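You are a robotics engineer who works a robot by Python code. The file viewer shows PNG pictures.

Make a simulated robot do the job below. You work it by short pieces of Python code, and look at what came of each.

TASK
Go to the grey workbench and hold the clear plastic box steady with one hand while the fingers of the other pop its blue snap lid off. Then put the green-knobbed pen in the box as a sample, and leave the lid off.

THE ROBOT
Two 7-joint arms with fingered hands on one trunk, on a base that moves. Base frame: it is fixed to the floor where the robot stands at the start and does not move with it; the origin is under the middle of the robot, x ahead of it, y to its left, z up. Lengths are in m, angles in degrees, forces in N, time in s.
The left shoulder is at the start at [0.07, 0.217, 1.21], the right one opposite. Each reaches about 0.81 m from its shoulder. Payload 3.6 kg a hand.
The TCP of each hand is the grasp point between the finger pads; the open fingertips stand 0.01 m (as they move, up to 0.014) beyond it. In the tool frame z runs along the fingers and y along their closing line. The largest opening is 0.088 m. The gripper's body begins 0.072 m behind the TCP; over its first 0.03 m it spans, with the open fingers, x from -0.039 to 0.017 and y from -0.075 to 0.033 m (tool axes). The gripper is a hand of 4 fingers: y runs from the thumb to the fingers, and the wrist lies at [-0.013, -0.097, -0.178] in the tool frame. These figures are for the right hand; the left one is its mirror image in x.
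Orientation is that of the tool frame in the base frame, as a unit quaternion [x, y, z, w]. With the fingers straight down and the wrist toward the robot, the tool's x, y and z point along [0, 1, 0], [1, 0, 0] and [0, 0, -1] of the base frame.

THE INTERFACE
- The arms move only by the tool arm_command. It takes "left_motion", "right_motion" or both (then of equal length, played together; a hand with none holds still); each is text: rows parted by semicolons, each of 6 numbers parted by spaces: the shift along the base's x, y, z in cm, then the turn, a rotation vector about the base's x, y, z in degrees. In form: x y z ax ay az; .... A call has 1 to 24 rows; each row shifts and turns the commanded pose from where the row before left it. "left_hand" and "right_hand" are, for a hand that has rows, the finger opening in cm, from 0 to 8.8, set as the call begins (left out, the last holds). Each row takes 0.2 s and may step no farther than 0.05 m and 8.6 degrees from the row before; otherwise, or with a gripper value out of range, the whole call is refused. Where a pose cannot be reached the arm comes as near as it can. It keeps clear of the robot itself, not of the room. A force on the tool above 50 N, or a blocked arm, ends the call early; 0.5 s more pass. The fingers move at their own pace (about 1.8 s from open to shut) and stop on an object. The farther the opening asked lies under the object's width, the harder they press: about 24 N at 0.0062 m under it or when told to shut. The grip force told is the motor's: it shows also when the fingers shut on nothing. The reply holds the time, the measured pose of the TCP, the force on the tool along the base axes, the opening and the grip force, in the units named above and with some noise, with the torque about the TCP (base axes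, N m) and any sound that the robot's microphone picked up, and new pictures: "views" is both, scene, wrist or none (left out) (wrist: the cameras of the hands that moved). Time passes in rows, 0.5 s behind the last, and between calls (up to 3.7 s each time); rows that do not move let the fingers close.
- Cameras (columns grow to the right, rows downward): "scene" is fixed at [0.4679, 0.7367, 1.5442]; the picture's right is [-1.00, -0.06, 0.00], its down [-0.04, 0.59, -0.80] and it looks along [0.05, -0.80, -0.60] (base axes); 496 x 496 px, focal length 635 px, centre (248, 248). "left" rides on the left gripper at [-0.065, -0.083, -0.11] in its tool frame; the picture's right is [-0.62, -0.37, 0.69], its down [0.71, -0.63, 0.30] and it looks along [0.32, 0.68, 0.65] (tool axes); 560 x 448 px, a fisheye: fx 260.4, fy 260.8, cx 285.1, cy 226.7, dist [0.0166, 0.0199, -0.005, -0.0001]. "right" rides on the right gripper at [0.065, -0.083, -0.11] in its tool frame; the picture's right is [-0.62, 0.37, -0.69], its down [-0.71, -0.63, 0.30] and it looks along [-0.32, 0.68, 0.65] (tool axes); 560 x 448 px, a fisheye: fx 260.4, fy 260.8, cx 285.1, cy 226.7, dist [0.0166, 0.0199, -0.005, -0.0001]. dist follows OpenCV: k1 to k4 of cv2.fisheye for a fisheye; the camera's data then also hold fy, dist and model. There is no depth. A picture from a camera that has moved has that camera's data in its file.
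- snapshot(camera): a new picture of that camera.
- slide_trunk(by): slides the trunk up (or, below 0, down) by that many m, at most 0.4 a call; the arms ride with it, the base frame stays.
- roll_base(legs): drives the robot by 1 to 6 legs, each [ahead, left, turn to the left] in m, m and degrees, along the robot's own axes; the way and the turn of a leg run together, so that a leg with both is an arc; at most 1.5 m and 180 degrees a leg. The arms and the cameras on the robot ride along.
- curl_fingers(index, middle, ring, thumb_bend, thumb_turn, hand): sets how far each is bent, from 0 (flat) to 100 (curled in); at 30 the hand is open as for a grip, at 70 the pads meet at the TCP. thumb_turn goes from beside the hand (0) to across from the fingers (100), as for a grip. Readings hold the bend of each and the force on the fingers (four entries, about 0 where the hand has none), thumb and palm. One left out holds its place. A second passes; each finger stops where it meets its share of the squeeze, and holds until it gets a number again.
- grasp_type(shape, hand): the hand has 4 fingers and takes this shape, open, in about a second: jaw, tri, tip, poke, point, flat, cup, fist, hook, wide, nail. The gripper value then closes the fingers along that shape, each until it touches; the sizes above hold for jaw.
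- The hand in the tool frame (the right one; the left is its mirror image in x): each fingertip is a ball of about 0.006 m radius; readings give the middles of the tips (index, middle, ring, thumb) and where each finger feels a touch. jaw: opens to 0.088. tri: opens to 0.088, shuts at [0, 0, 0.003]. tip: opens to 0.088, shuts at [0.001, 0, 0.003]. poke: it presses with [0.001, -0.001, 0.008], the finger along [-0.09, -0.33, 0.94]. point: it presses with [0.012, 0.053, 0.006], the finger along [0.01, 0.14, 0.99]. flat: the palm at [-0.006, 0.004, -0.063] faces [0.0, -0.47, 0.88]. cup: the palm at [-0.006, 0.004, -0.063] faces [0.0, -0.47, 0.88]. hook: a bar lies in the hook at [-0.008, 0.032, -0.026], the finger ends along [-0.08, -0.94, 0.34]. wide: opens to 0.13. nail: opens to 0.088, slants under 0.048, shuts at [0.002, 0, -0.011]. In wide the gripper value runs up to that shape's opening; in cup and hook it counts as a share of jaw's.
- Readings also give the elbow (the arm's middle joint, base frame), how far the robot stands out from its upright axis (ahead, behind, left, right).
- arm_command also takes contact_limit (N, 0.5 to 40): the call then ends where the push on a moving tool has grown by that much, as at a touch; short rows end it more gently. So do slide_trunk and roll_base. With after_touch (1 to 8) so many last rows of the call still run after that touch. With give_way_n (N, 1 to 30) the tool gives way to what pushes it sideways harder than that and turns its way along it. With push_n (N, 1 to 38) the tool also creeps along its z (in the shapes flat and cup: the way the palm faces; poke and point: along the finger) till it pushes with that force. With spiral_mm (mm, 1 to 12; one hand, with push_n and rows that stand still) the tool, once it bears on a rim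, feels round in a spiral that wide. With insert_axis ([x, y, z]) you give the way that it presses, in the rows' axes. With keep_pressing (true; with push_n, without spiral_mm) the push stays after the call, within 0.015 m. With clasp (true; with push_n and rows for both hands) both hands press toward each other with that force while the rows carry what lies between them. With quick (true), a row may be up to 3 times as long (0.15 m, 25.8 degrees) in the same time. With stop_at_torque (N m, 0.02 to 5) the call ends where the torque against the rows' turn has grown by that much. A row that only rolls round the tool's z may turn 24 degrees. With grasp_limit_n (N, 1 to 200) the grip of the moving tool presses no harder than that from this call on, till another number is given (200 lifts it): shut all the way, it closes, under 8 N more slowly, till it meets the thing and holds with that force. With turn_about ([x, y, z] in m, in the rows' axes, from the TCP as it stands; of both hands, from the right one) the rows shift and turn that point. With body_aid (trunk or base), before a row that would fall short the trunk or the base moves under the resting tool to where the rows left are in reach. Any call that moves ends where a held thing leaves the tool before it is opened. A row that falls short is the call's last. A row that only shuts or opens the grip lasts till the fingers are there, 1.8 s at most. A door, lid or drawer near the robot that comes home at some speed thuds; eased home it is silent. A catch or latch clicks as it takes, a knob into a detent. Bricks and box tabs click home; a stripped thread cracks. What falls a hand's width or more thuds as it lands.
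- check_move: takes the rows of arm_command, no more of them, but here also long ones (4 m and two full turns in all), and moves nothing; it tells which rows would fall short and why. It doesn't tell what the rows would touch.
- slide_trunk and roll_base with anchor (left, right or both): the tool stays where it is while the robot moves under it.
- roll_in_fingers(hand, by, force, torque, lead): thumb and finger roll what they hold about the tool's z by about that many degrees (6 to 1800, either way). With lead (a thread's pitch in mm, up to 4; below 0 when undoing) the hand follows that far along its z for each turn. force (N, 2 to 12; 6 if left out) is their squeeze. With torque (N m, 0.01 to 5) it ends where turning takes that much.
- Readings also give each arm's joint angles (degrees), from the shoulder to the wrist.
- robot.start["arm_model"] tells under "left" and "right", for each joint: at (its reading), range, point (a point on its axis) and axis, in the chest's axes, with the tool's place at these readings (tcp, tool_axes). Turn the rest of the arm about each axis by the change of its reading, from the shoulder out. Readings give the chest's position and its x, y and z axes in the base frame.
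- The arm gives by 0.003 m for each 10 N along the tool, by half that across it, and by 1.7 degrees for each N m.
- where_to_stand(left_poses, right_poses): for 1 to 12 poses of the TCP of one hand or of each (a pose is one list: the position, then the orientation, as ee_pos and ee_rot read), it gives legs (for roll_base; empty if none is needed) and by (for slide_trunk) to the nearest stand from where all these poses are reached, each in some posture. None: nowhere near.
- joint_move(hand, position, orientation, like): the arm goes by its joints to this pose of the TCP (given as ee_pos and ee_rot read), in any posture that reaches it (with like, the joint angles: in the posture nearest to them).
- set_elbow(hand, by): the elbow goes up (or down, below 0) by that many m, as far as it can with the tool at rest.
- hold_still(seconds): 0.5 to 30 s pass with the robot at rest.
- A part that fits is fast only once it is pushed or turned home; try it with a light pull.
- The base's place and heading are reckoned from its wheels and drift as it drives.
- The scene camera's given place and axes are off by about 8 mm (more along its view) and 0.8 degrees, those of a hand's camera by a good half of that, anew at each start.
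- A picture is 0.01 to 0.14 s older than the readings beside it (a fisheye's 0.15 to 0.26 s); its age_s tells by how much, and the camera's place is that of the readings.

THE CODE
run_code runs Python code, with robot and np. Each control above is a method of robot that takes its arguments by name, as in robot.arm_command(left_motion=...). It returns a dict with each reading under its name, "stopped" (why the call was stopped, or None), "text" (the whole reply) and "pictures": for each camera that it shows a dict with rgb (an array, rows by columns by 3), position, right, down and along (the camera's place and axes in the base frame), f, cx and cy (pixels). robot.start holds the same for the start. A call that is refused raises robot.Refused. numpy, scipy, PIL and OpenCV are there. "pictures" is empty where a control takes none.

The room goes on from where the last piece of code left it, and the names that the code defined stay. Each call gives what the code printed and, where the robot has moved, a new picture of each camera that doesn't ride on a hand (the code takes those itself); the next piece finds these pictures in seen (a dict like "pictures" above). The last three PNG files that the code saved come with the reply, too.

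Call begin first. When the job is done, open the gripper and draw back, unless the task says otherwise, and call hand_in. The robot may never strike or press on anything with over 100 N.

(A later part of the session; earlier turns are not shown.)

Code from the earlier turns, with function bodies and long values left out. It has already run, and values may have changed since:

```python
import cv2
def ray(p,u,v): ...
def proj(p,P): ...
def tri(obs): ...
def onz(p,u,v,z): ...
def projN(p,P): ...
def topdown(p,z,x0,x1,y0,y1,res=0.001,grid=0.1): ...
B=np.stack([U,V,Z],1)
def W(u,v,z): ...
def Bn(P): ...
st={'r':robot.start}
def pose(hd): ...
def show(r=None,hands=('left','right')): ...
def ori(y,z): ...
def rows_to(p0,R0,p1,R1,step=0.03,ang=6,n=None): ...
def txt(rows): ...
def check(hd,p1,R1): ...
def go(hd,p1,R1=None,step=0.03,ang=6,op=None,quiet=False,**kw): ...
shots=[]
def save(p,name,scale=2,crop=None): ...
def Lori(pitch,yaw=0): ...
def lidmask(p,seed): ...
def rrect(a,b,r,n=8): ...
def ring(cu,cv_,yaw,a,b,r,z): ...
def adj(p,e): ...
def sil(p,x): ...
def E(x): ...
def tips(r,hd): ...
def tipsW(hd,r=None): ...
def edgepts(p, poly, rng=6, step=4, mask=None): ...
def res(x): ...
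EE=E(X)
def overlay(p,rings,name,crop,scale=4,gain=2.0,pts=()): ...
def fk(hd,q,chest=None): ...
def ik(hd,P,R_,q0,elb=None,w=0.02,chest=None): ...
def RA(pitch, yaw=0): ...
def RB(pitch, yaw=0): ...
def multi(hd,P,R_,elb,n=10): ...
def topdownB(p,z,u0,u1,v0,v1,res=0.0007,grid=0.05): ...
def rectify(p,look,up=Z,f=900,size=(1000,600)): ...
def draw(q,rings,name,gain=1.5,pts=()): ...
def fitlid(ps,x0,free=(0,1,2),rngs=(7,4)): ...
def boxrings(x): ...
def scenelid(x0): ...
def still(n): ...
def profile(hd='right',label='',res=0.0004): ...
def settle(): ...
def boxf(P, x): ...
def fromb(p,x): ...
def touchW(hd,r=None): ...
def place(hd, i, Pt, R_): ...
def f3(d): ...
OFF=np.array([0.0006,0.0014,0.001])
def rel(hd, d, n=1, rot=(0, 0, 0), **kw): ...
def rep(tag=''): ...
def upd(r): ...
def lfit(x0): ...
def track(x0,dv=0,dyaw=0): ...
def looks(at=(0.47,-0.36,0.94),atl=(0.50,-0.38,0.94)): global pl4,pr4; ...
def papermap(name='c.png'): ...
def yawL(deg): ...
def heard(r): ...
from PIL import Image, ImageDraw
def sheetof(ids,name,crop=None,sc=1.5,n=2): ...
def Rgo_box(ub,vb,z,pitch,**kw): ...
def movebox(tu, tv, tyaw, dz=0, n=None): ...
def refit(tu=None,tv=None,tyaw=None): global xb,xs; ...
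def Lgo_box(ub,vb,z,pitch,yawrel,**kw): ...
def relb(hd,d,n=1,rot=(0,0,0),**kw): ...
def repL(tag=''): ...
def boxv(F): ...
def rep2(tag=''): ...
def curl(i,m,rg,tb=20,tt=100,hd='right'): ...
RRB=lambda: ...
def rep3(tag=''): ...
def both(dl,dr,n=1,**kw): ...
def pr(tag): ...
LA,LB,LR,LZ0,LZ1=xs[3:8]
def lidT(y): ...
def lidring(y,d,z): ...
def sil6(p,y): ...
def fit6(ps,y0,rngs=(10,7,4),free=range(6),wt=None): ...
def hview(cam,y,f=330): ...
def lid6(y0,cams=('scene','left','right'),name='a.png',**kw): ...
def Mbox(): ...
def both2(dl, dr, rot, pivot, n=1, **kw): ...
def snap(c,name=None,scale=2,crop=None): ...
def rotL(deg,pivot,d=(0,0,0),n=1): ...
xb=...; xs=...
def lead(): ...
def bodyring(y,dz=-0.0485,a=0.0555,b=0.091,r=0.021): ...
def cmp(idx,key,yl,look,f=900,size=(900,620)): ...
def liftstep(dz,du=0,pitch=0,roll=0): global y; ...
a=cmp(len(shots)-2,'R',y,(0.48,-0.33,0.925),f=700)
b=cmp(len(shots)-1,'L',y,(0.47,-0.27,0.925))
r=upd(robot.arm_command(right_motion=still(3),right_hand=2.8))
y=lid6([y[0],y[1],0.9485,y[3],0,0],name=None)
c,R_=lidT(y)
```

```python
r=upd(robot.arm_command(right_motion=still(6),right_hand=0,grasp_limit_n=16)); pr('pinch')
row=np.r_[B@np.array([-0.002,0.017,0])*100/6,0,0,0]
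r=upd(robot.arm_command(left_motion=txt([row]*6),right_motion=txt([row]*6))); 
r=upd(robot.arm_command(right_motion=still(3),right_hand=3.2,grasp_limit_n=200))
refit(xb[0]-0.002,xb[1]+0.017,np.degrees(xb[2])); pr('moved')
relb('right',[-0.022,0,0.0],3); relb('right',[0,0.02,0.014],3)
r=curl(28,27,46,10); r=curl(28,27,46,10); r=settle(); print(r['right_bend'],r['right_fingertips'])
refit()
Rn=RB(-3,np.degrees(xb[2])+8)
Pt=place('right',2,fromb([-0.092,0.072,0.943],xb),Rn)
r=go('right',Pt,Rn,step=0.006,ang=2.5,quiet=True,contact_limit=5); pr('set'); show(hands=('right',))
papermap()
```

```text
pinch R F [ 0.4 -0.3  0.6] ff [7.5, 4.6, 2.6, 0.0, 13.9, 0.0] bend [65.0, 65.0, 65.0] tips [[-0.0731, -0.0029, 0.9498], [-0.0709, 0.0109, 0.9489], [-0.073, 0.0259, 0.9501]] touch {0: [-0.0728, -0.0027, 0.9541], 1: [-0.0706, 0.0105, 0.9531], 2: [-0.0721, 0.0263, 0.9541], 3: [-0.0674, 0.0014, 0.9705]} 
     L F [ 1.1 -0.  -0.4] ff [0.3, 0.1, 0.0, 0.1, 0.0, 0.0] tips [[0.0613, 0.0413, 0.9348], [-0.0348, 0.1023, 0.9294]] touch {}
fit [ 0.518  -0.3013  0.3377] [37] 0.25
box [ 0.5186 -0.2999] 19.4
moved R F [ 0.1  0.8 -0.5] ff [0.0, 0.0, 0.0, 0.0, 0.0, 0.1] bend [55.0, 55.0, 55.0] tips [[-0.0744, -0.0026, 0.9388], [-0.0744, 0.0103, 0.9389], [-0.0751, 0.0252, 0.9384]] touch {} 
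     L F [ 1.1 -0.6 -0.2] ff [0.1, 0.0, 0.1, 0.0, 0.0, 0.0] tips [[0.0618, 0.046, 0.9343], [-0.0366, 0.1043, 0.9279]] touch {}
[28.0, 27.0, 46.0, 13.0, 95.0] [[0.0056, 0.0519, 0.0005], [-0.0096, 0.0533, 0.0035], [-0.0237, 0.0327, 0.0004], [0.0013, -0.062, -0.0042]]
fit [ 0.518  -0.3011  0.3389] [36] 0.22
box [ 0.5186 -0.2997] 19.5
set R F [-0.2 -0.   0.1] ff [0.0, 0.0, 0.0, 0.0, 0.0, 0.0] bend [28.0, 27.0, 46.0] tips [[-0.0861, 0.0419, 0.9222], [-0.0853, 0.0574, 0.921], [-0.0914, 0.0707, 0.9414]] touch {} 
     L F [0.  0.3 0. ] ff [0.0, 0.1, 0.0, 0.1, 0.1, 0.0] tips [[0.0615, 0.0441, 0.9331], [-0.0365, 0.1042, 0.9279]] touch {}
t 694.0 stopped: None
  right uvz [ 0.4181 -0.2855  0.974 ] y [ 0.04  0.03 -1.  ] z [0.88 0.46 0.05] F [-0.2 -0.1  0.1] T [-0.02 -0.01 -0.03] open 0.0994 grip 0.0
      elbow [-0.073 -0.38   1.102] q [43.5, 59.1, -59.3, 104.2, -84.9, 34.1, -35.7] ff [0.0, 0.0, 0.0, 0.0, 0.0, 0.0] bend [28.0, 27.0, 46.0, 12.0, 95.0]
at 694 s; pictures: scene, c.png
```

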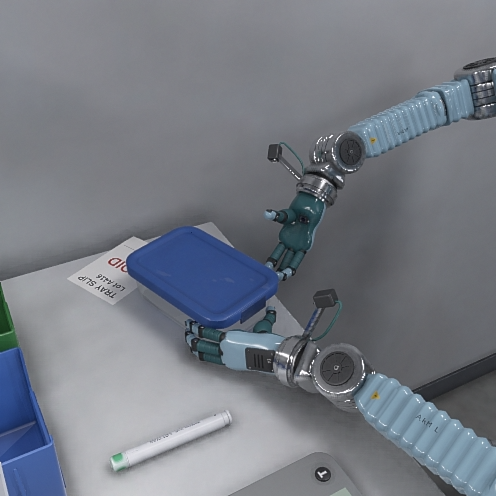

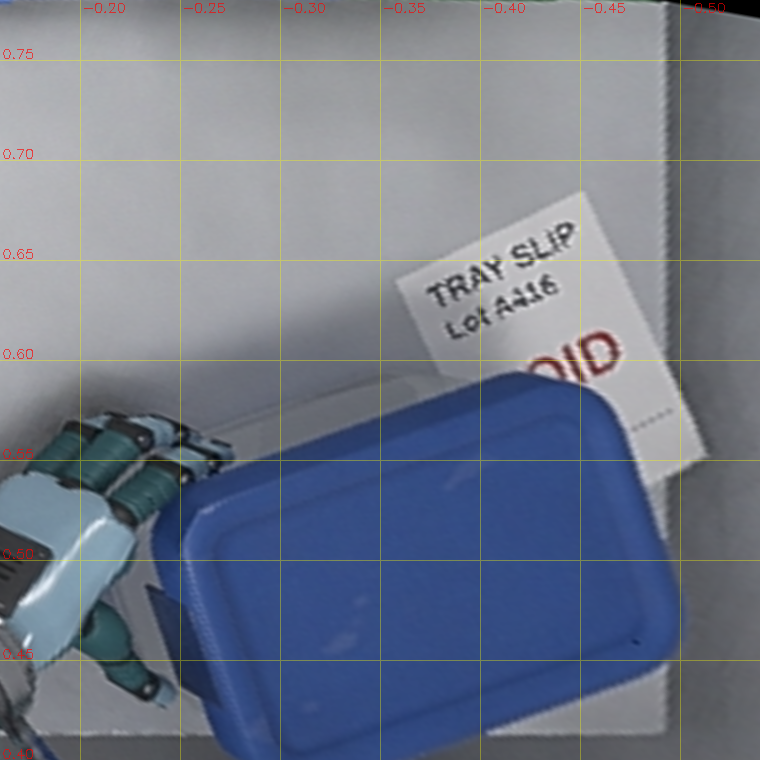

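```python
relb('left',[0.0,-0.0045,0.0015],2); repL('L')
Pt=place('right',1,fromb([-0.071,0.058,0.917],xb),Rn)
r=go('right',Pt,Rn,step=0.004,ang=2,quiet=True,contact_limit=4); pr('near')
for k in range(6):
    relb('right',[0.0016,0.0002,0],1)
    if sum(st['r']['right_finger forces'][:3])>1.5: break
pr('touch')
for k in range(6):
    both([-0.002,-0.0005,0],[0.0013,0.0001,0.0003]); pr('cl%d'%k); print('   lead',round(lead(),4))
    if abs(boxv(st['r']['left_wrist_force'])[0])>11: break
popped=False
for b in (55,60,63):
    upd(robot.curl_fingers(ring=b,thumb_turn=100,hand='right')); popped=pr('ring%d'%b); print('   lead',round(lead(),4))
    if popped: break
print(popped)
y=lid6([xb[0],xb[1],0.952,xb[2],0,0.03],name=None); c,R_=lidT(y); print('tips in lid frame',R_.inv().apply(tipsW('right')-c).round(4))
looks(at=(0.46,-0.29,0.94),atl=(0.48,-0.27,0.94))
```

```text
L L F [ 0.5  0.2 -0.7] ff [0.3, 0.1, 0.0, 0.1, 0.0, 0.0] open 0.1032 tips [[0.0615, 0.04, 0.9344], [0.0632, 0.0413, 0.9202], [0.0669, 0.0479, 0.908], [-0.0366, 0.1, 0.9294]] touch {} | R F [-0.8  0.4 -0.3]
near R F [ 0.3  0.5 -0.8] ff [0.0, 0.0, 0.0, 0.0, 0.0, 0.1] bend [28.0, 27.0, 46.0] tips [[-0.0745, 0.0415, 0.9198], [-0.0734, 0.057, 0.9186], [-0.0795, 0.0704, 0.9389]] touch {} 
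     L F [-0.6  0.3 -0.3] ff [0.5, 0.0, 0.1, 0.0, 0.0, 0.0] tips [[0.0615, 0.0413, 0.935], [-0.0367, 0.1, 0.9297]] touch {0: [0.0658, 0.0739, 0.952]}
touch R F [-3.4 -0.3  0.2] ff [0.3, 2.8, 0.0, 0.1, 0.1, 0.0] bend [28.0, 27.0, 46.0] tips [[-0.0636, 0.0441, 0.92], [-0.0644, 0.0611, 0.9179], [-0.0687, 0.0725, 0.9391]] touch {0: [-0.0583, 0.0439, 0.9197], 1: [-0.0573, 0.0588, 0.9149]} 
     L F [ 3.3 -0.1 -0.3] ff [3.1, 0.3, 0.0, 0.0, 0.4, 0.1] tips [[0.0662, 0.0403, 0.9366], [-0.0345, 0.0994, 0.9306]] touch {0: [0.0613, 0.04, 0.9363], 3: [-0.0359, 0.093, 0.9323]}
cl0 R F [-4.2 -0.1 -1.5] ff [2.4, 1.9, 0.0, 0.1, 0.0, 0.0] bend [29.0, 27.0, 46.0] tips [[-0.0642, 0.0449, 0.9203], [-0.0661, 0.0535, 0.9162], [-0.0706, 0.0735, 0.9389]] touch {0: [-0.061, 0.0458, 0.9209], 1: [-0.0606, 0.0509, 0.9143]} 
     L F [ 2.8 -0.2  0.5] ff [3.8, 0.1, 0.0, 0.0, 0.1, 0.1] tips [[0.0639, 0.04, 0.9376], [-0.037, 0.0989, 0.9314]] touch {0: [0.0599, 0.039, 0.9374]}
   lead 0.0055
cl1 R F [-7.5  1.5  0.1] ff [0.0, 6.2, 0.0, 0.1, 0.0, 0.1] bend [26.0, 27.0, 46.0] tips [[-0.0638, 0.0429, 0.9168], [-0.0646, 0.0637, 0.9175], [-0.0701, 0.074, 0.938]] touch {1: [-0.0578, 0.0614, 0.9146]} 
     L F [ 5.3 -1.3  0.4] ff [5.7, 0.7, 0.0, 0.0, 0.1, 0.0] tips [[0.0632, 0.0388, 0.9368], [-0.038, 0.0996, 0.9307]] touch {0: [0.0599, 0.0404, 0.9362], 1: [0.0589, 0.0413, 0.9213]}
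   lead 0.0055
cl2 R F [-9.2  0.4 -1.5] ff [5.7, 3.4, 0.0, 0.0, 0.0, 0.0] bend [32.0, 28.0, 46.0] tips [[-0.0617, 0.0438, 0.922], [-0.0629, 0.0642, 0.9178], [-0.0688, 0.0712, 0.9358]] touch {0: [-0.0585, 0.0439, 0.9218], 1: [-0.0553, 0.062, 0.9145]} 
     L F [8.5 0.3 1.2] ff [8.1, 0.8, 0.0, 0.0, 0.2, 0.0] tips [[0.0628, 0.0401, 0.9387], [-0.0388, 0.0992, 0.9327]] touch {0: [0.0585, 0.0402, 0.9391], 1: [0.0576, 0.0414, 0.9238], 3: [-0.0372, 0.0939, 0.9342]}
   lead 0.0067
cl3 R F [-8.2 -0.1 -1.9] ff [2.5, 6.3, 0.1, 0.1, 0.0, 0.0] bend [26.0, 23.0, 45.0] tips [[-0.0657, 0.0466, 0.916], [-0.065, 0.0633, 0.9105], [-0.0699, 0.0701, 0.936]] touch {0: [-0.0613, 0.0462, 0.9159], 1: [-0.0592, 0.0613, 0.9072]} 
     L F [7.8 0.2 1.1] ff [8.0, 0.9, 0.0, 0.0, 1.6, 0.0] tips [[0.0603, 0.0403, 0.9368], [-0.0408, 0.0997, 0.9307]] touch {0: [0.057, 0.0401, 0.9368], 1: [0.0567, 0.0419, 0.9231], 3: [-0.0373, 0.0944, 0.9313]}
   lead 0.0047
cl4 R F [-11.5   1.   -2.5] ff [2.7, 9.0, 0.0, 0.0, 0.0, 0.0] bend [29.0, 27.0, 46.0] tips [[-0.0646, 0.0422, 0.9194], [-0.0661, 0.0551, 0.9143], [-0.0715, 0.0725, 0.9347]] touch {0: [-0.0604, 0.0419, 0.918], 1: [-0.06, 0.0528, 0.9121]} 
     L F [12.  -1.3  0.4] ff [10.2, 1.2, 0.0, 0.0, 0.1, 0.0] tips [[0.0638, 0.0396, 0.937], [-0.0388, 0.0976, 0.9327]] touch {0: [0.0604, 0.0397, 0.9371], 1: [0.0595, 0.0422, 0.9222]}
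   lead 0.0057
ring55 R F [-12.2  -0.5  -2.2] ff [1.7, 10.2, 0.1, 0.1, 0.0, 0.0] bend [29.0, 27.0, 55.0] tips [[-0.0651, 0.0509, 0.9194], [-0.0652, 0.0633, 0.9155], [-0.0705, 0.0708, 0.9468]] touch {0: [-0.0604, 0.0511, 0.919], 1: [-0.0593, 0.0601, 0.9132]} 
     L F [12.5 -0.4  1.6] ff [11.1, 1.3, 0.1, 0.1, 1.8, 0.0] tips [[0.0613, 0.0398, 0.9376], [-0.0417, 0.0976, 0.9322]] touch {0: [0.0576, 0.0387, 0.9368], 1: [0.0567, 0.0406, 0.9232], 3: [-0.0361, 0.0941, 0.9324]}
   lead 0.0053
SOUND: heard pop
ring60 R F [-12.5   1.2  -1.4] ff [0.1, 11.9, 1.0, 0.1, 0.0, 0.0] bend [24.0, 26.0, 63.0] tips [[-0.067, 0.0471, 0.913], [-0.0644, 0.0652, 0.9142], [-0.071, 0.0702, 0.9538]] touch {1: [-0.0584, 0.0631, 0.9096], 2: [-0.068, 0.0706, 0.9585]} 
     L F [13.1 -1.7 -0.1] ff [14.0, 1.3, 0.0, 0.0, 4.2, 0.0] tips [[0.0618, 0.0415, 0.9383], [-0.0393, 0.1004, 0.9321]] touch {0: [0.0579, 0.0396, 0.9375], 1: [0.057, 0.0429, 0.9241], 3: [-0.037, 0.0968, 0.9319]}
   lead 0.0065
True
lid [ 0.5176 -0.3041  0.9501] [15.4  0.1 -1.3] [46, 142, 149] 0.7
tips in lid frame [[-0.069   0.0461 -0.0356]
 [-0.0677  0.0643 -0.0344]
 [-0.0736  0.0689  0.0053]
 [-0.0717  0.0453  0.0837]]
at 708 s; pictures: scene, b.png, a.png
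```

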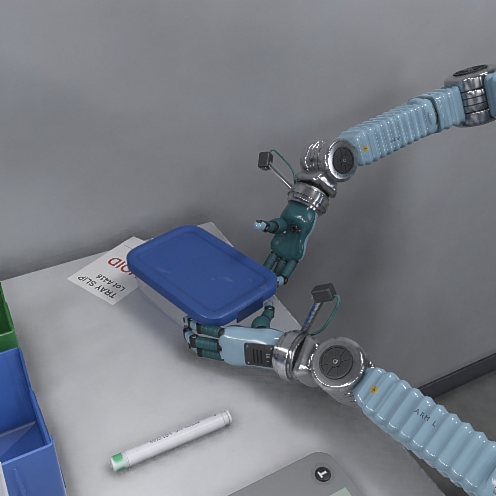

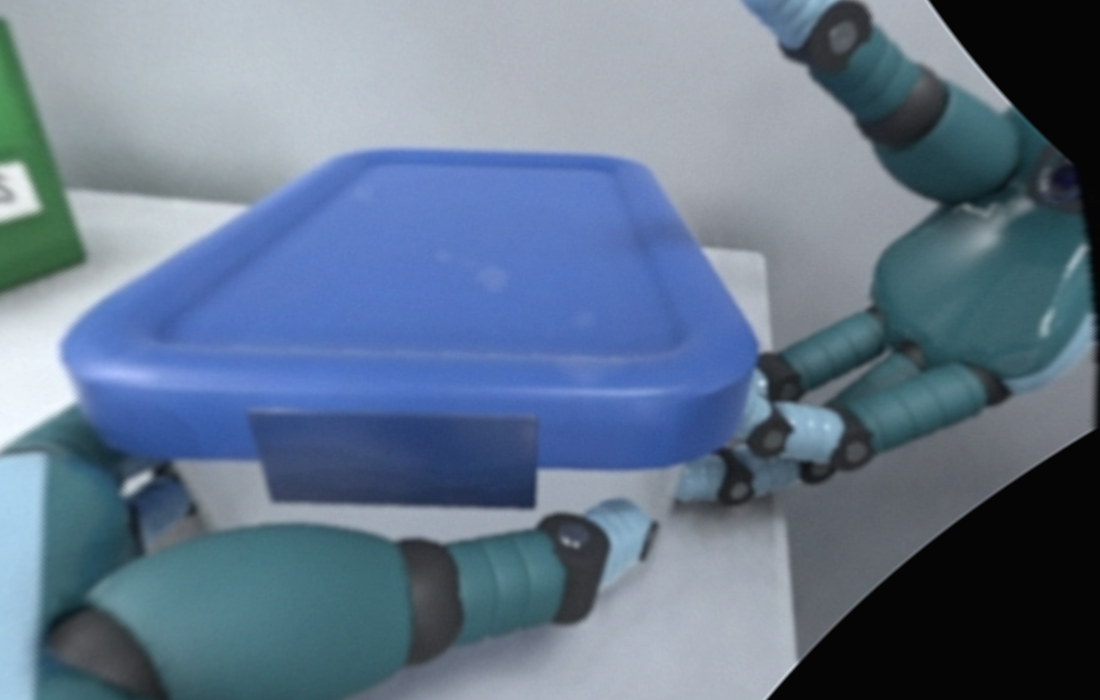

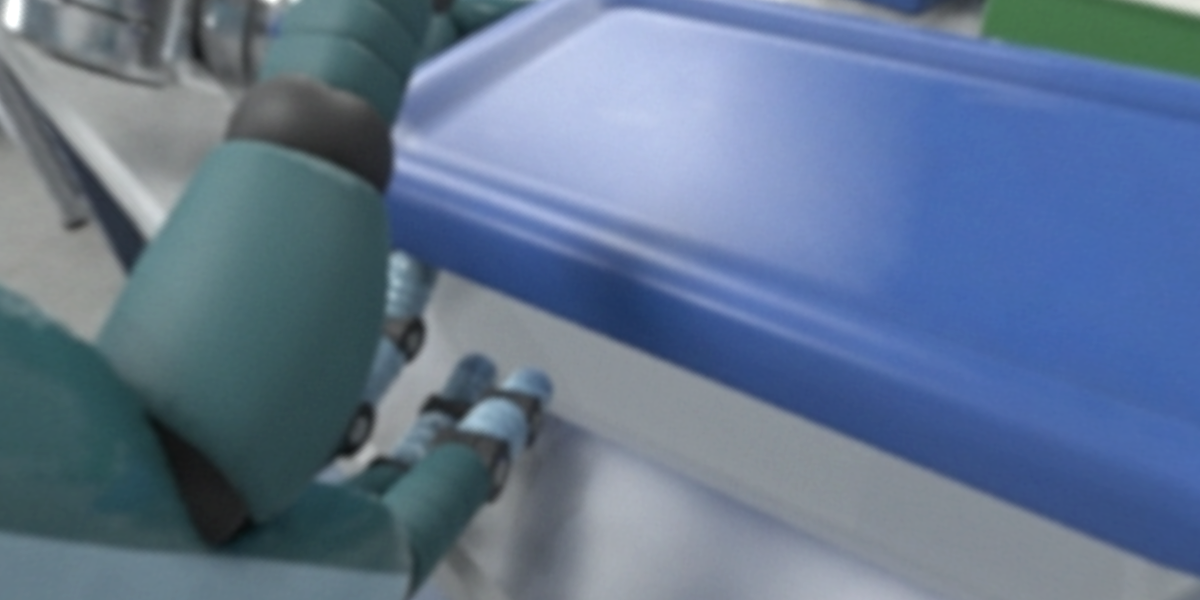

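```python
upd(robot.curl_fingers(ring=48,thumb_turn=100,hand='right')); pr('ring48')
both([0.005,0.002,0.0],[-0.005,-0.001,0.0],2); pr('un')
both([0.002,0.001,-0.001],[-0.006,0,0.0],2); pr('un2')
relb('right',[-0.018,0,0.002],3); pr('off')
r=upd(robot.grasp_type(shape='jaw',hand='right'))
r=upd(robot.arm_command(right_motion=still(6),right_hand=3.2)); print(r['right_fingertips'])
refit(0.515,-0.302,16); repL()
y=lid6([xb[0],xb[1],0.949,xb[2],0,0],name=None)
Rn=RB(12,np.degrees(xb[2])-3)
r=go('right',B@fromb([-0.097,-0.003,0.9645],xb),Rn,step=0.012,ang=3,contact_limit=5,quiet=True); pr('R set')
```

```text
ring48 R F [-12.1   1.6  -1.9] ff [4.0, 8.0, 0.0, 0.0, 0.0, 0.0] bend [26.0, 25.0, 48.0] tips [[-0.0644, 0.04, 0.9128], [-0.066, 0.0583, 0.9127], [-0.0683, 0.075, 0.9389]] touch {0: [-0.0611, 0.0387, 0.9132], 1: [-0.0593, 0.0567, 0.9078]} 
     L F [11.5 -0.6  1.5] ff [12.6, 0.8, 0.1, 0.0, 1.9, 0.0] tips [[0.0599, 0.0401, 0.9385], [-0.0421, 0.0978, 0.9321]] touch {0: [0.0557, 0.0388, 0.9379], 1: [0.0559, 0.0413, 0.9244], 3: [-0.0384, 0.0938, 0.932]}
un R F [-9.4  1.9 -1.8] ff [3.1, 6.5, 0.1, 0.0, 0.0, 0.0] bend [30.0, 28.0, 48.0] tips [[-0.0658, 0.0419, 0.9214], [-0.0691, 0.0581, 0.9181], [-0.0719, 0.0732, 0.9411]] touch {0: [-0.063, 0.0415, 0.9204], 1: [-0.0614, 0.0561, 0.9147]} 
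     L F [ 9.3 -0.4  1.1] ff [9.8, 0.0, 0.0, 0.1, 0.8, 0.0] tips [[0.0585, 0.0419, 0.9371], [-0.0371, 0.0992, 0.9344]] touch {0: [0.0552, 0.0427, 0.938], 3: [-0.0361, 0.0925, 0.9346]}
un2 R F [-5.2 -0.1 -0.9] ff [3.4, 2.2, 0.0, 0.0, 0.0, 0.0] bend [32.0, 28.0, 48.0] tips [[-0.0717, 0.0432, 0.9225], [-0.0717, 0.0631, 0.9198], [-0.0769, 0.0737, 0.9421]] touch {0: [-0.0673, 0.0422, 0.9212], 1: [-0.0656, 0.0623, 0.9162]} 
     L F [6.4 0.3 0. ] ff [5.3, 0.0, 0.0, 0.1, 0.7, 0.0] tips [[0.0585, 0.0413, 0.9367], [-0.0372, 0.1015, 0.9322]] touch {0: [0.0541, 0.0429, 0.9371], 3: [-0.037, 0.0951, 0.9328]}
off R F [ 0.9  0.6 -0.2] ff [0.1, 0.0, 0.0, 0.0, 0.0, 0.0] bend [32.0, 27.0, 48.0] tips [[-0.0856, 0.0435, 0.9269], [-0.0862, 0.0581, 0.9205], [-0.091, 0.0723, 0.9436]] touch {} 
     L F [-0.6 -0.1 -0.1] ff [0.0, 0.1, 0.1, 0.0, 0.1, 0.1] tips [[0.0557, 0.0403, 0.9362], [-0.041, 0.1001, 0.9311]] touch {}
[[0.0051, 0.022, 0.0028], [-0.0092, 0.0227, 0.0035], [-0.0236, 0.0217, 0.0011], [0.0003, -0.0228, 0.0031]]
fit [ 0.5103 -0.3065  0.3072] [22] 0.53
box [ 0.5109 -0.3051] 17.7
 L F [-0.4 -0.  -0.4] ff [0.1, 0.0, 0.1, 0.0, 0.1, 0.0] open 0.1038 tips [[0.0669, 0.0463, 0.9355], [0.0687, 0.0483, 0.9207], [0.0717, 0.0537, 0.9089], [-0.0337, 0.103, 0.931]] touch {} | R F [-0.6  0.1  0.2]
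lid [ 0.5085 -0.3016  0.9533] [15.3 -1.7  3.6] [49, 80, 41] 1.32
R set R F [-1.  -0.4 -0.9] ff [0.1, 0.0, 0.0, 0.0, 0.0, 0.1] bend [56.0, 56.0, 55.0] tips [[-0.0987, -0.0073, 0.9431], [-0.0974, 0.007, 0.9423], [-0.0988, 0.0215, 0.9437]] touch {} 
     L F [-0.3  0.8 -0.1] ff [0.1, 0.0, 0.1, 0.0, 0.1, 0.1] tips [[0.0667, 0.0463, 0.9355], [-0.0338, 0.103, 0.931]] touch {}
at 719 s; pictures: scene
```

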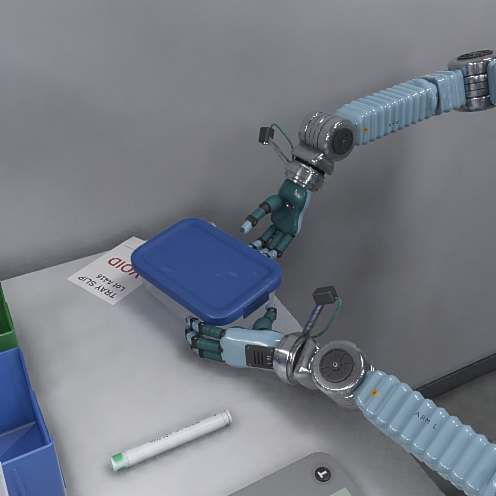

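```python
y=lid6(y,name=None); y=lid6(y,name='c.png'); c,R_=lidT(y)
for nm,(a,b) in dict(FL=(-LA,0.07),BL=(LA,0.07),FR=(-LA,-0.07),BR=(LA,-0.07)).items(): print(nm,(c+R_.apply([a,b,0])).round(4))
snap('right'); snap('left')
a=cmp(len(shots)-2,'R',y,(0.48,-0.33,0.925),f=700); b=cmp(len(shots)-1,'L',y,(0.48,-0.27,0.935),f=700)
Image.fromarray(np.hstack([a,b])).save('a.png')
p=snap('scene','b.png',4,(100,190,350,390))
```

```text
lid [ 0.5102 -0.3035  0.9517] [14.2 -2.3  5.3] [34, 65, 104] 0.99
lid [ 0.5104 -0.3035  0.9518] [14.2 -2.4  5.1] [32, 66, 73] 0.94
FL [ 0.4261 -0.2526  0.955 ]
BL [ 0.5602 -0.2189  0.9428]
FR [ 0.4607 -0.3881  0.9608]
BR [ 0.5947 -0.3545  0.9485]
lid [ 0.5104 -0.3049  0.9519] [14.3 -2.4  5.1] [109] 1.16
lid [ 0.5121 -0.302   0.9523] [13.5 -2.4  5.1] [88] 0.94
at 719 s; pictures: a.png, b.png
```

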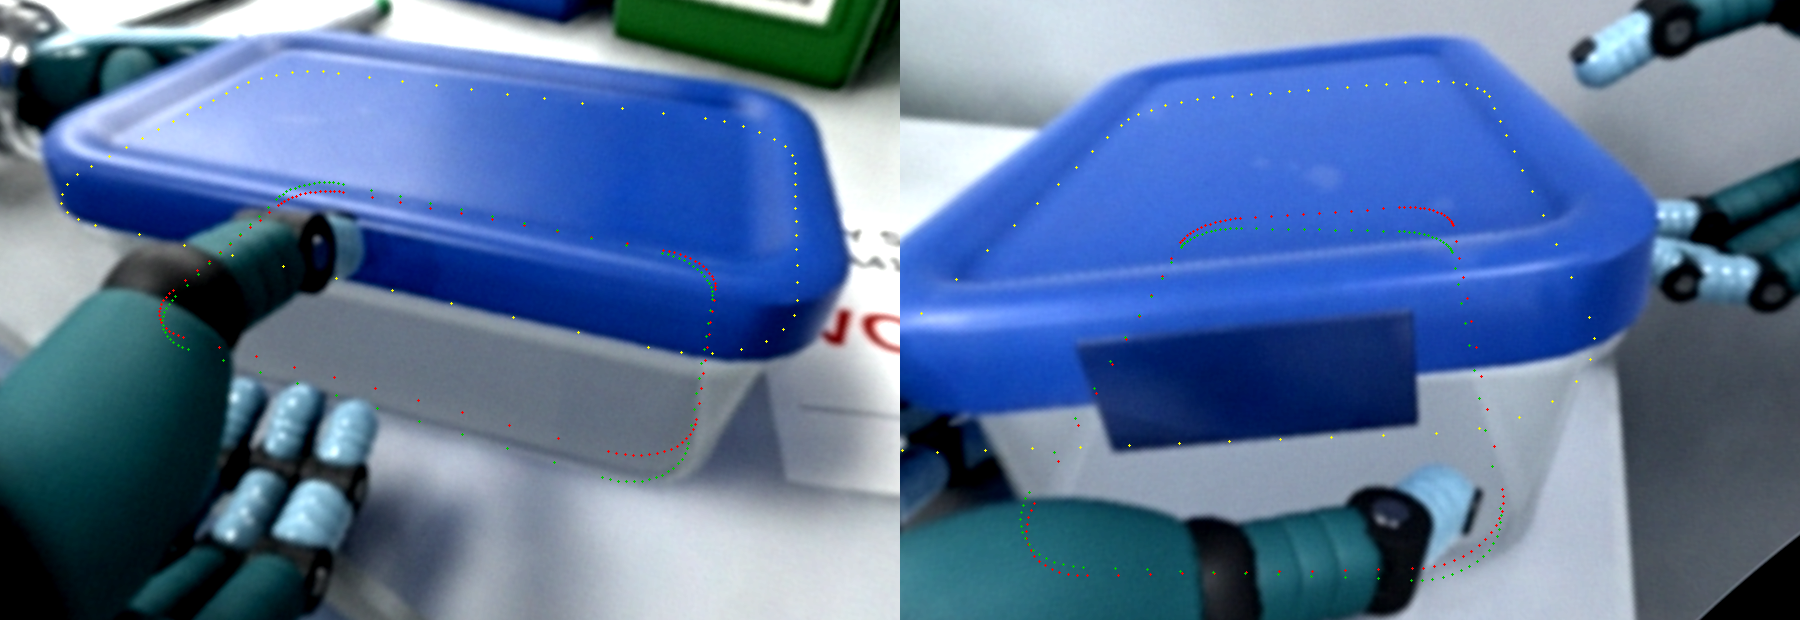

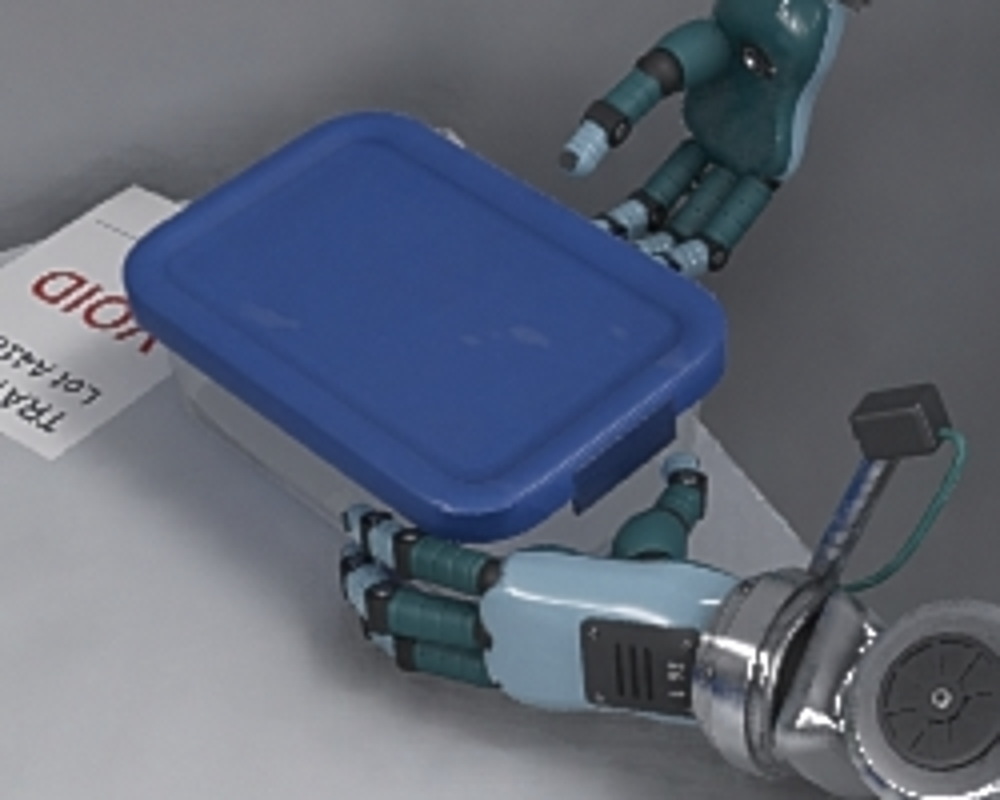

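```python
ps=[adj(snap('scene'),EE['S']),hview('left',y),hview('right',y)]
best=None
for z0,tv in [(0.957,4),(0.961,2),(0.963,0),(0.96,5)]:
    yy=fit6(ps,[0.508,-0.297,z0,np.radians(15),0,np.radians(tv)],rngs=(16,12,8,5,4))
y=yy
ims=[]
for p in ps:
    im=np.ascontiguousarray(p['rgb'].astype(np.uint8)).copy()
    cv2.polylines(im,[np.round(sil6(p,y)*16).astype(np.int32)],True,(255,255,0),1,cv2.LINE_AA,4)
    if im.shape[0]==496: im=cv2.resize(im[170:410,80:400],(800,600),interpolation=cv2.INTER_CUBIC)
    ims.append(im)
Image.fromarray(np.hstack(ims)).save('a.png')
c,R_=lidT(y)
for nm,(a,b) in dict(FL=(-LA,0.07),BL=(LA,0.07),FR=(-LA,-0.07),BR=(LA,-0.07)).items(): print(nm,(c+R_.apply([a,b,0])).round(4))
print('tips in lid frame',R_.inv().apply(tipsW('right')-c).round(4))
```

```text
lid [ 0.5081 -0.3008  0.9535] [15.  -1.7  4.8] [28, 69, 58] 0.95
lid [ 0.5088 -0.3105  0.9535] [16.8 -0.3  6.2] [44, 81, 152] 0.82
lid [ 0.5088 -0.3105  0.9535] [16.8 -0.3  6.2] [44, 80, 151] 0.79
lid [ 0.5089 -0.3106  0.9535] [16.8 -0.3  6.2] [44, 81, 150] 0.78
FL [ 0.4226 -0.2634  0.9607]
BL [ 0.5547 -0.2237  0.9457]
FR [ 0.463  -0.3974  0.9613]
BR [ 0.5951 -0.3577  0.9464]
tips in lid frame [[-0.0933 -0.0042 -0.0206]
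 [-0.0922  0.0101 -0.0213]
 [-0.094   0.0246 -0.0199]
 [-0.0884  0.0001  0.024 ]]
at 719 s; pictures: none, as the robot has not moved
```

```python
ims=[]
for p in ps:
    im=np.ascontiguousarray(p['rgb'].astype(np.uint8)).copy()
    cv2.polylines(im,[np.round(sil6(p,y)*16).astype(np.int32)],True,(255,255,0),1,cv2.LINE_AA,4)
    if im.shape[0]==496: im=cv2.resize(im[170:410,80:400],(800,600),interpolation=cv2.INTER_CUBIC)
    ims.append(im)
Image.fromarray(np.hstack(ims[1:])).save('b.png')
looks(at=(0.45,-0.33,0.945),atl=(0.46,-0.27,0.945))
Image.fromarray(np.hstack(ims)).save('c.png')
```

```text
at 719 s; pictures: b.png, a.png
```

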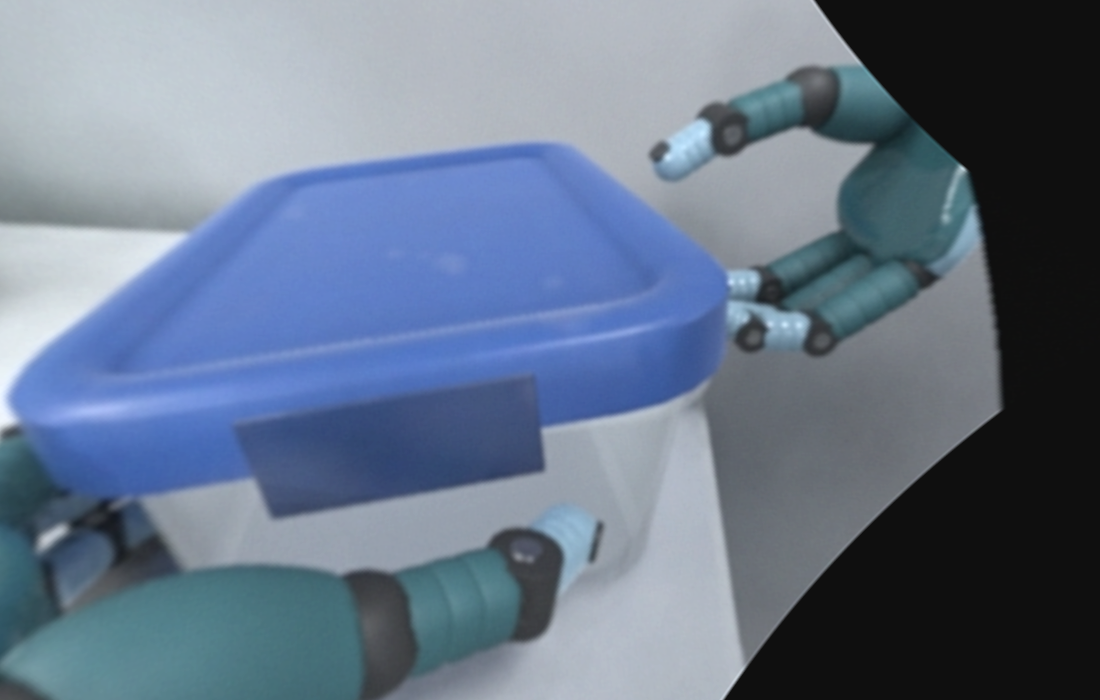

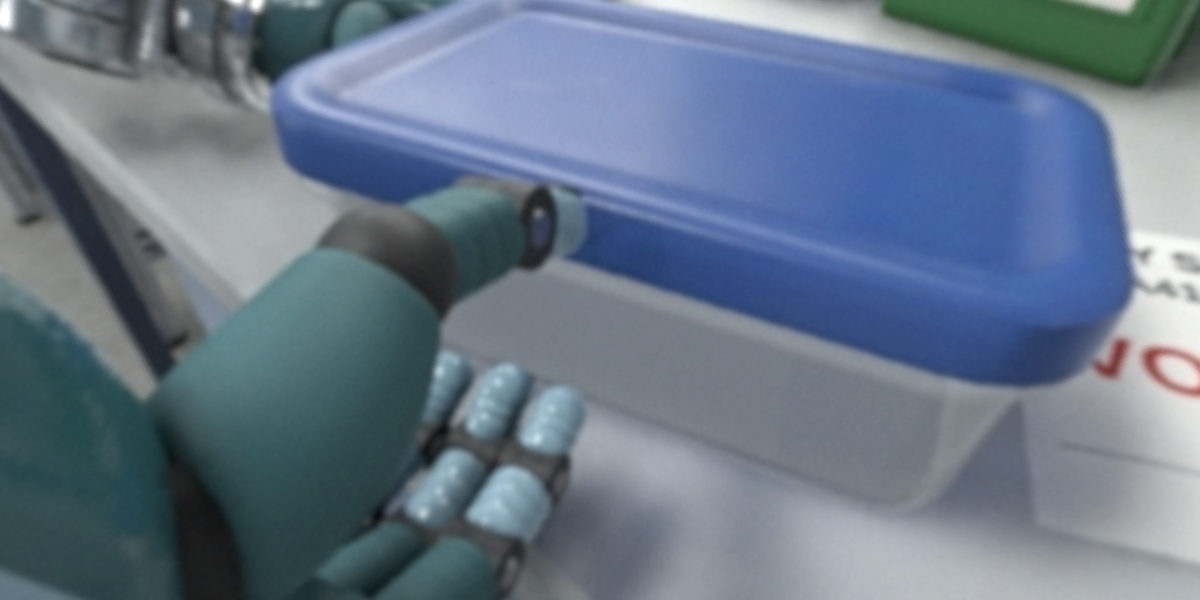

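```python
xb[:3]=[0.508,-0.3085,y[3]]; xs[:3]=xb[:3]-OFF
def lidP(p,yy=None):
    c,R_=lidT(y if yy is None else yy); return c+R_.apply(p)
def inlid(P): 
    c,R_=lidT(y); return R_.inv().apply(np.atleast_2d(P)-c).round(4)
Rn=RB(17,np.degrees(y[3])-3)
r=go('right',B@lidP([-0.092,0.0,0.0145]),Rn,step=0.005,ang=2,contact_limit=4,quiet=True)
r=go('right',B@lidP([-0.078,0.0,0.0145]),Rn,step=0.004,ang=2,contact_limit=4,quiet=True); pr('near')
y=lid6(y,name=None); print(inlid(tipsW('right')),inlid(Bn(pose('right')[0])))
for k in range(5):
    tp=inlid(Bn(pose('right')[0]))[0]
    if tp[0]>-0.0728 or sum(st['r']['right_finger forces'][:3])>0.3: break
    relb('right',[min(0.0015,-0.0722-tp[0]),0,-0.0001],1); print(st['r']['right_finger forces'],inlid(Bn(pose('right')[0])))
y=lid6(y,name=None); print(inlid(tipsW('right')),inlid(Bn(pose('right')[0]))); pr('at')
looks(at=(0.45,-0.33,0.945),atl=(0.46,-0.27,0.945))
```

```text
near R F [ 0.2  0.3 -0.6] ff [0.1, 0.0, 0.0, 0.1, 0.1, 0.0] bend [56.0, 56.0, 55.0] tips [[-0.0786, -0.0077, 0.9528], [-0.0774, 0.0065, 0.952], [-0.0786, 0.021, 0.9537]] touch {} 
     L F [ 1.  -0.3 -0.2] ff [0.0, 0.0, 0.1, 0.0, 0.1, 0.0] tips [[0.0699, 0.0497, 0.9355], [-0.0315, 0.1048, 0.931]] touch {}
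lid [ 0.5083 -0.3081  0.9543] [17.6  0.2  5.9] [42, 90, 155] 0.76
[[-0.0786 -0.007  -0.0095]
 [-0.0771  0.0073 -0.0102]
 [-0.0783  0.0218 -0.0087]
 [-0.0694 -0.003   0.0344]] [[-0.0768 -0.0021  0.0127]]
[0.0, 0.0, 0.0, 0.0, 0.0, 0.0] [[-0.0741 -0.0028  0.0122]]
[0.1, 0.0, 0.1, 0.0, 0.0, 0.1] [[-0.074  -0.002   0.0136]]
[0.0, 0.0, 0.1, 0.0, 0.1, 0.0] [[-0.0741 -0.0021  0.0136]]
[0.0, 0.0, 0.0, 0.1, 0.1, 0.0] [[-0.0724 -0.0024  0.0132]]
lid [ 0.5103 -0.3085  0.9542] [17.2 -0.2  5.7] [42, 92, 162] 0.79
[[-0.0761 -0.0067 -0.0089]
 [-0.0747  0.0076 -0.0096]
 [-0.0761  0.0221 -0.008 ]
 [-0.0667 -0.0029  0.035 ]] [[-0.0742 -0.0019  0.0132]]
at R F [-0.1  0.1 -0.1] ff [0.0, 0.0, 0.0, 0.1, 0.1, 0.0] bend [56.0, 56.0, 55.0] tips [[-0.0743, -0.008, 0.9529], [-0.0731, 0.0063, 0.9521], [-0.0744, 0.0208, 0.9538]] touch {} 
     L F [-0.5 -0.2  0.7] ff [0.0, 0.0, 0.1, 0.1, 0.1, 0.1] tips [[0.0699, 0.0497, 0.9354], [-0.0315, 0.1048, 0.9309]] touch {}
at 723 s; pictures: scene, b.png, a.png
```

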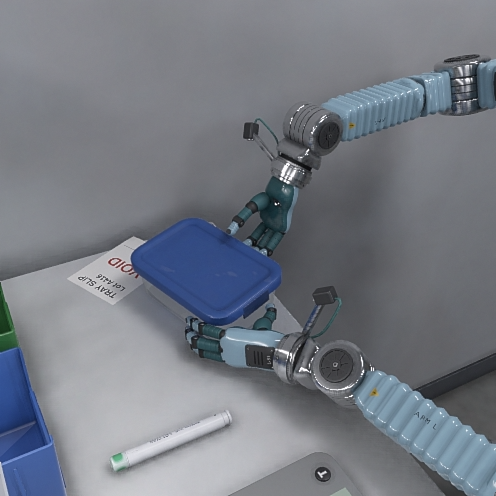

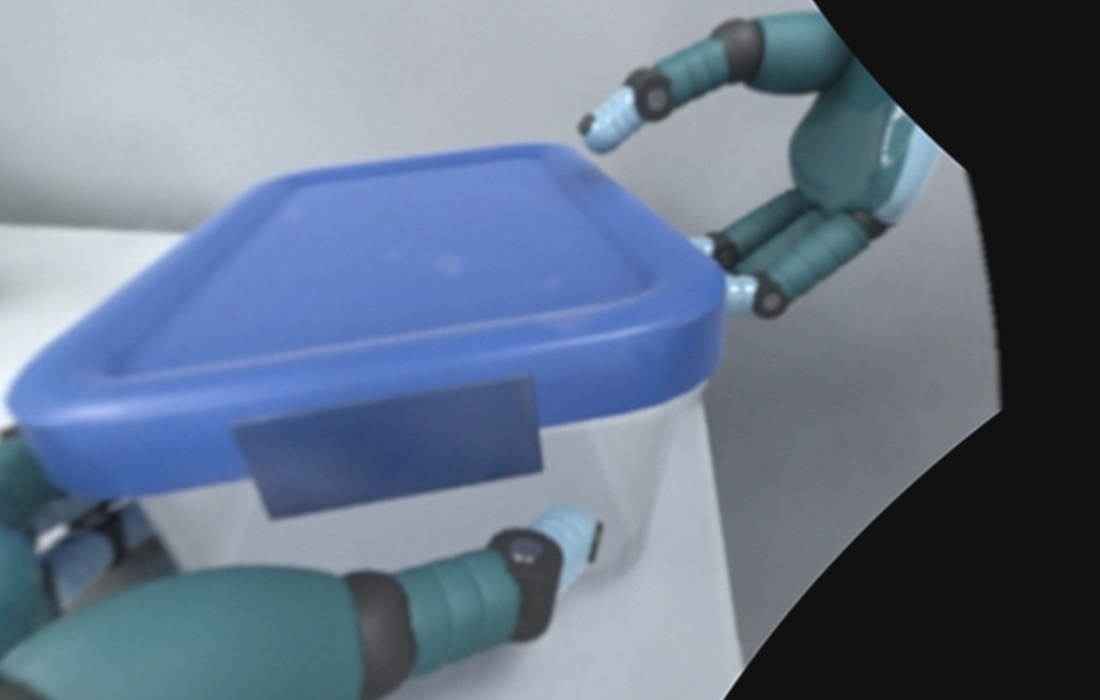

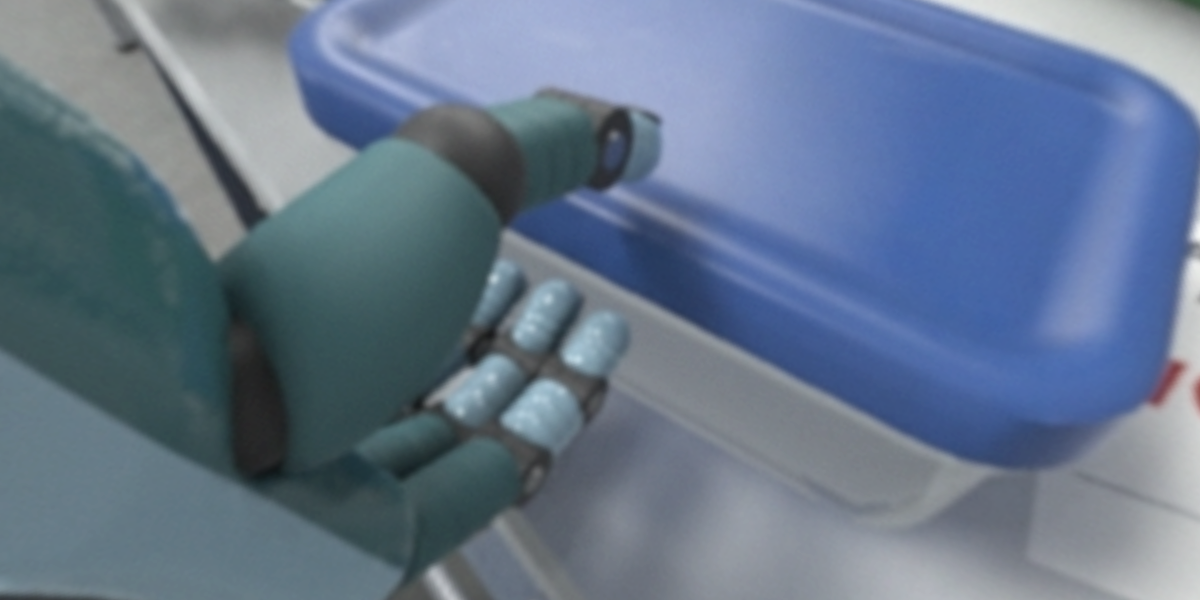

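```python
relb('left',[-0.003,-0.002,-0.003],2); repL('a')
tf=tt=False
for k in range(9):
    ff=st['r']['left_finger forces']; tf=tf or max(ff[:3])>0.22; tt=tt or ff[4]>0.22
    if tf and tt: break
    relb('left',[0 if tf else -0.0012,0 if tt else -0.0012,0],1); repL(k)
y=lid6(y,name=None); y=lid6(y,name=None); print(inlid(tipsW('right')),inlid(Bn(pose('right')[0]))); pr('at')
```

```text
a L F [-0.3  0.8 -0.2] ff [0.1, 0.1, 0.1, 0.0, 0.2, 0.1] open 0.1037 tips [[0.0657, 0.0473, 0.9325], [0.0676, 0.0493, 0.9177], [0.0704, 0.0548, 0.9059], [-0.0357, 0.1024, 0.928]] touch {} | R F [-0.2  0.2 -0.1]
0 L F [-0.  -0.2  0.5] ff [0.0, 0.0, 0.0, 0.0, 0.5, 0.0] open 0.1042 tips [[0.0657, 0.0454, 0.9331], [0.0675, 0.0474, 0.9183], [0.0704, 0.0529, 0.9065], [-0.0357, 0.1005, 0.9286]] touch {3: [-0.0355, 0.0945, 0.9295]} | R F [-0.4  0.1 -0.5]
1 L F [ 0.3 -0.2 -0.4] ff [0.0, 0.0, 0.0, 0.1, 0.0, 0.0] open 0.1043 tips [[0.0633, 0.0469, 0.9331], [0.0651, 0.0489, 0.9183], [0.068, 0.0544, 0.9065], [-0.0381, 0.102, 0.9286]] touch {} | R F [0.8 0.4 0.2]
2 L F [-0.4 -0.   0.2] ff [0.5, 0.0, 0.1, 0.0, 0.1, 0.1] open 0.1041 tips [[0.0636, 0.0463, 0.9316], [0.0647, 0.0489, 0.9167], [0.0676, 0.0544, 0.9049], [-0.0387, 0.1017, 0.927]] touch {0: [0.0582, 0.0473, 0.9317]} | R F [-0.3  0.3  0.1]
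lid [ 0.5097 -0.3101  0.9539] [17.9 -0.2  5.6] [43, 87, 180] 0.71
lid [ 0.5097 -0.31    0.9539] [17.8 -0.2  5.5] [43, 95, 179] 0.81
[[-0.0753 -0.0046 -0.0082]
 [-0.0737  0.0096 -0.0088]
 [-0.0749  0.0241 -0.0072]
 [-0.0656 -0.001   0.0357]] [[-0.0732  0.0001  0.014 ]]
at R F [-0.2  0.4  0.1] ff [0.0, 0.2, 0.0, 0.0, 0.0, 0.0] bend [56.0, 56.0, 55.0] tips [[-0.0744, -0.0081, 0.953], [-0.0732, 0.0062, 0.9522], [-0.0745, 0.0207, 0.9539]] touch {} 
     L F [-0.3  0.1  0.2] ff [0.5, 0.0, 0.1, 0.0, 0.1, 0.1] tips [[0.0636, 0.0463, 0.9316], [-0.0387, 0.1017, 0.927]] touch {0: [0.0582, 0.0473, 0.9317]}
at 725 s; pictures: scene
```

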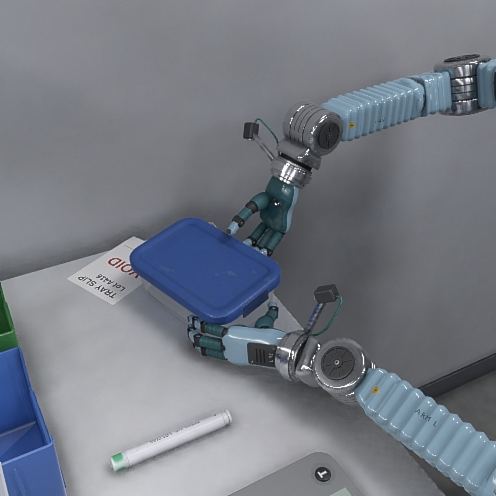

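```python
relb('left',[0,-0.0008,0.002],1)
relb('right',[-0.0003,0,0.002],1); pr('up')
r=upd(robot.arm_command(right_motion=still(8),right_hand=0,grasp_limit_n=15)); pr('pinched'); print(r['right_opening'],r['right_grip_force'])
y=lid6(y,name=None); print(inlid(tipsW('right')),{k:inlid(v) for k,v in touchW('right').items()})
looks(at=(0.45,-0.33,0.955),atl=(0.48,-0.27,0.945))
```

```text
up R F [-0.5 -0.  -0.5] ff [0.1, 0.6, 0.1, 0.0, 0.0, 0.0] bend [56.0, 55.0, 55.0] tips [[-0.0736, -0.0091, 0.955], [-0.0724, 0.0052, 0.9542], [-0.0737, 0.0196, 0.9559]] touch {1: [-0.0677, 0.0049, 0.9568]} 
     L F [0.5 0.7 1.1] ff [0.4, 0.1, 0.0, 0.0, 0.2, 0.0] tips [[0.0632, 0.0443, 0.9354], [-0.039, 0.0998, 0.9306]] touch {}
pinched R F [-1.1  0.9  1. ] ff [9.2, 2.6, 1.7, 0.0, 10.4, 0.1] bend [61.0, 59.0, 62.0] tips [[-0.0709, -0.0108, 0.9607], [-0.0719, 0.0049, 0.9582], [-0.0742, 0.0189, 0.9616]] touch {0: [-0.0654, -0.0122, 0.9605], 1: [-0.0655, 0.0075, 0.9583], 2: [-0.0677, 0.0203, 0.9619], 3: [-0.0665, -0.0055, 0.9816]} 
     L F [ 0.7  0.5 -0.3] ff [0.6, 0.1, 0.0, 0.0, 0.0, 0.0] tips [[0.0635, 0.0443, 0.9356], [-0.0388, 0.0997, 0.931]] touch {0: [0.0576, 0.0449, 0.9352]}
0.0174 15.3
lid [ 0.5132 -0.3104  0.9557] [18.7 -2.9 -0.9] [33, 57, 79] 1.01
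[[-0.0754 -0.0052  0.006 ]
 [-0.0759  0.0107  0.0043]
 [-0.0776  0.0245  0.0085]
 [-0.0701 -0.0014  0.0313]] {0: array([[-0.07  , -0.0067,  0.0056]]), 1: array([[-0.0694,  0.0131,  0.0045]]), 2: array([[-0.0712,  0.0257,  0.0087]]), 3: array([[-0.0705, -0.0011,  0.0271]])}
at 729 s; pictures: scene, b.png, a.png
```

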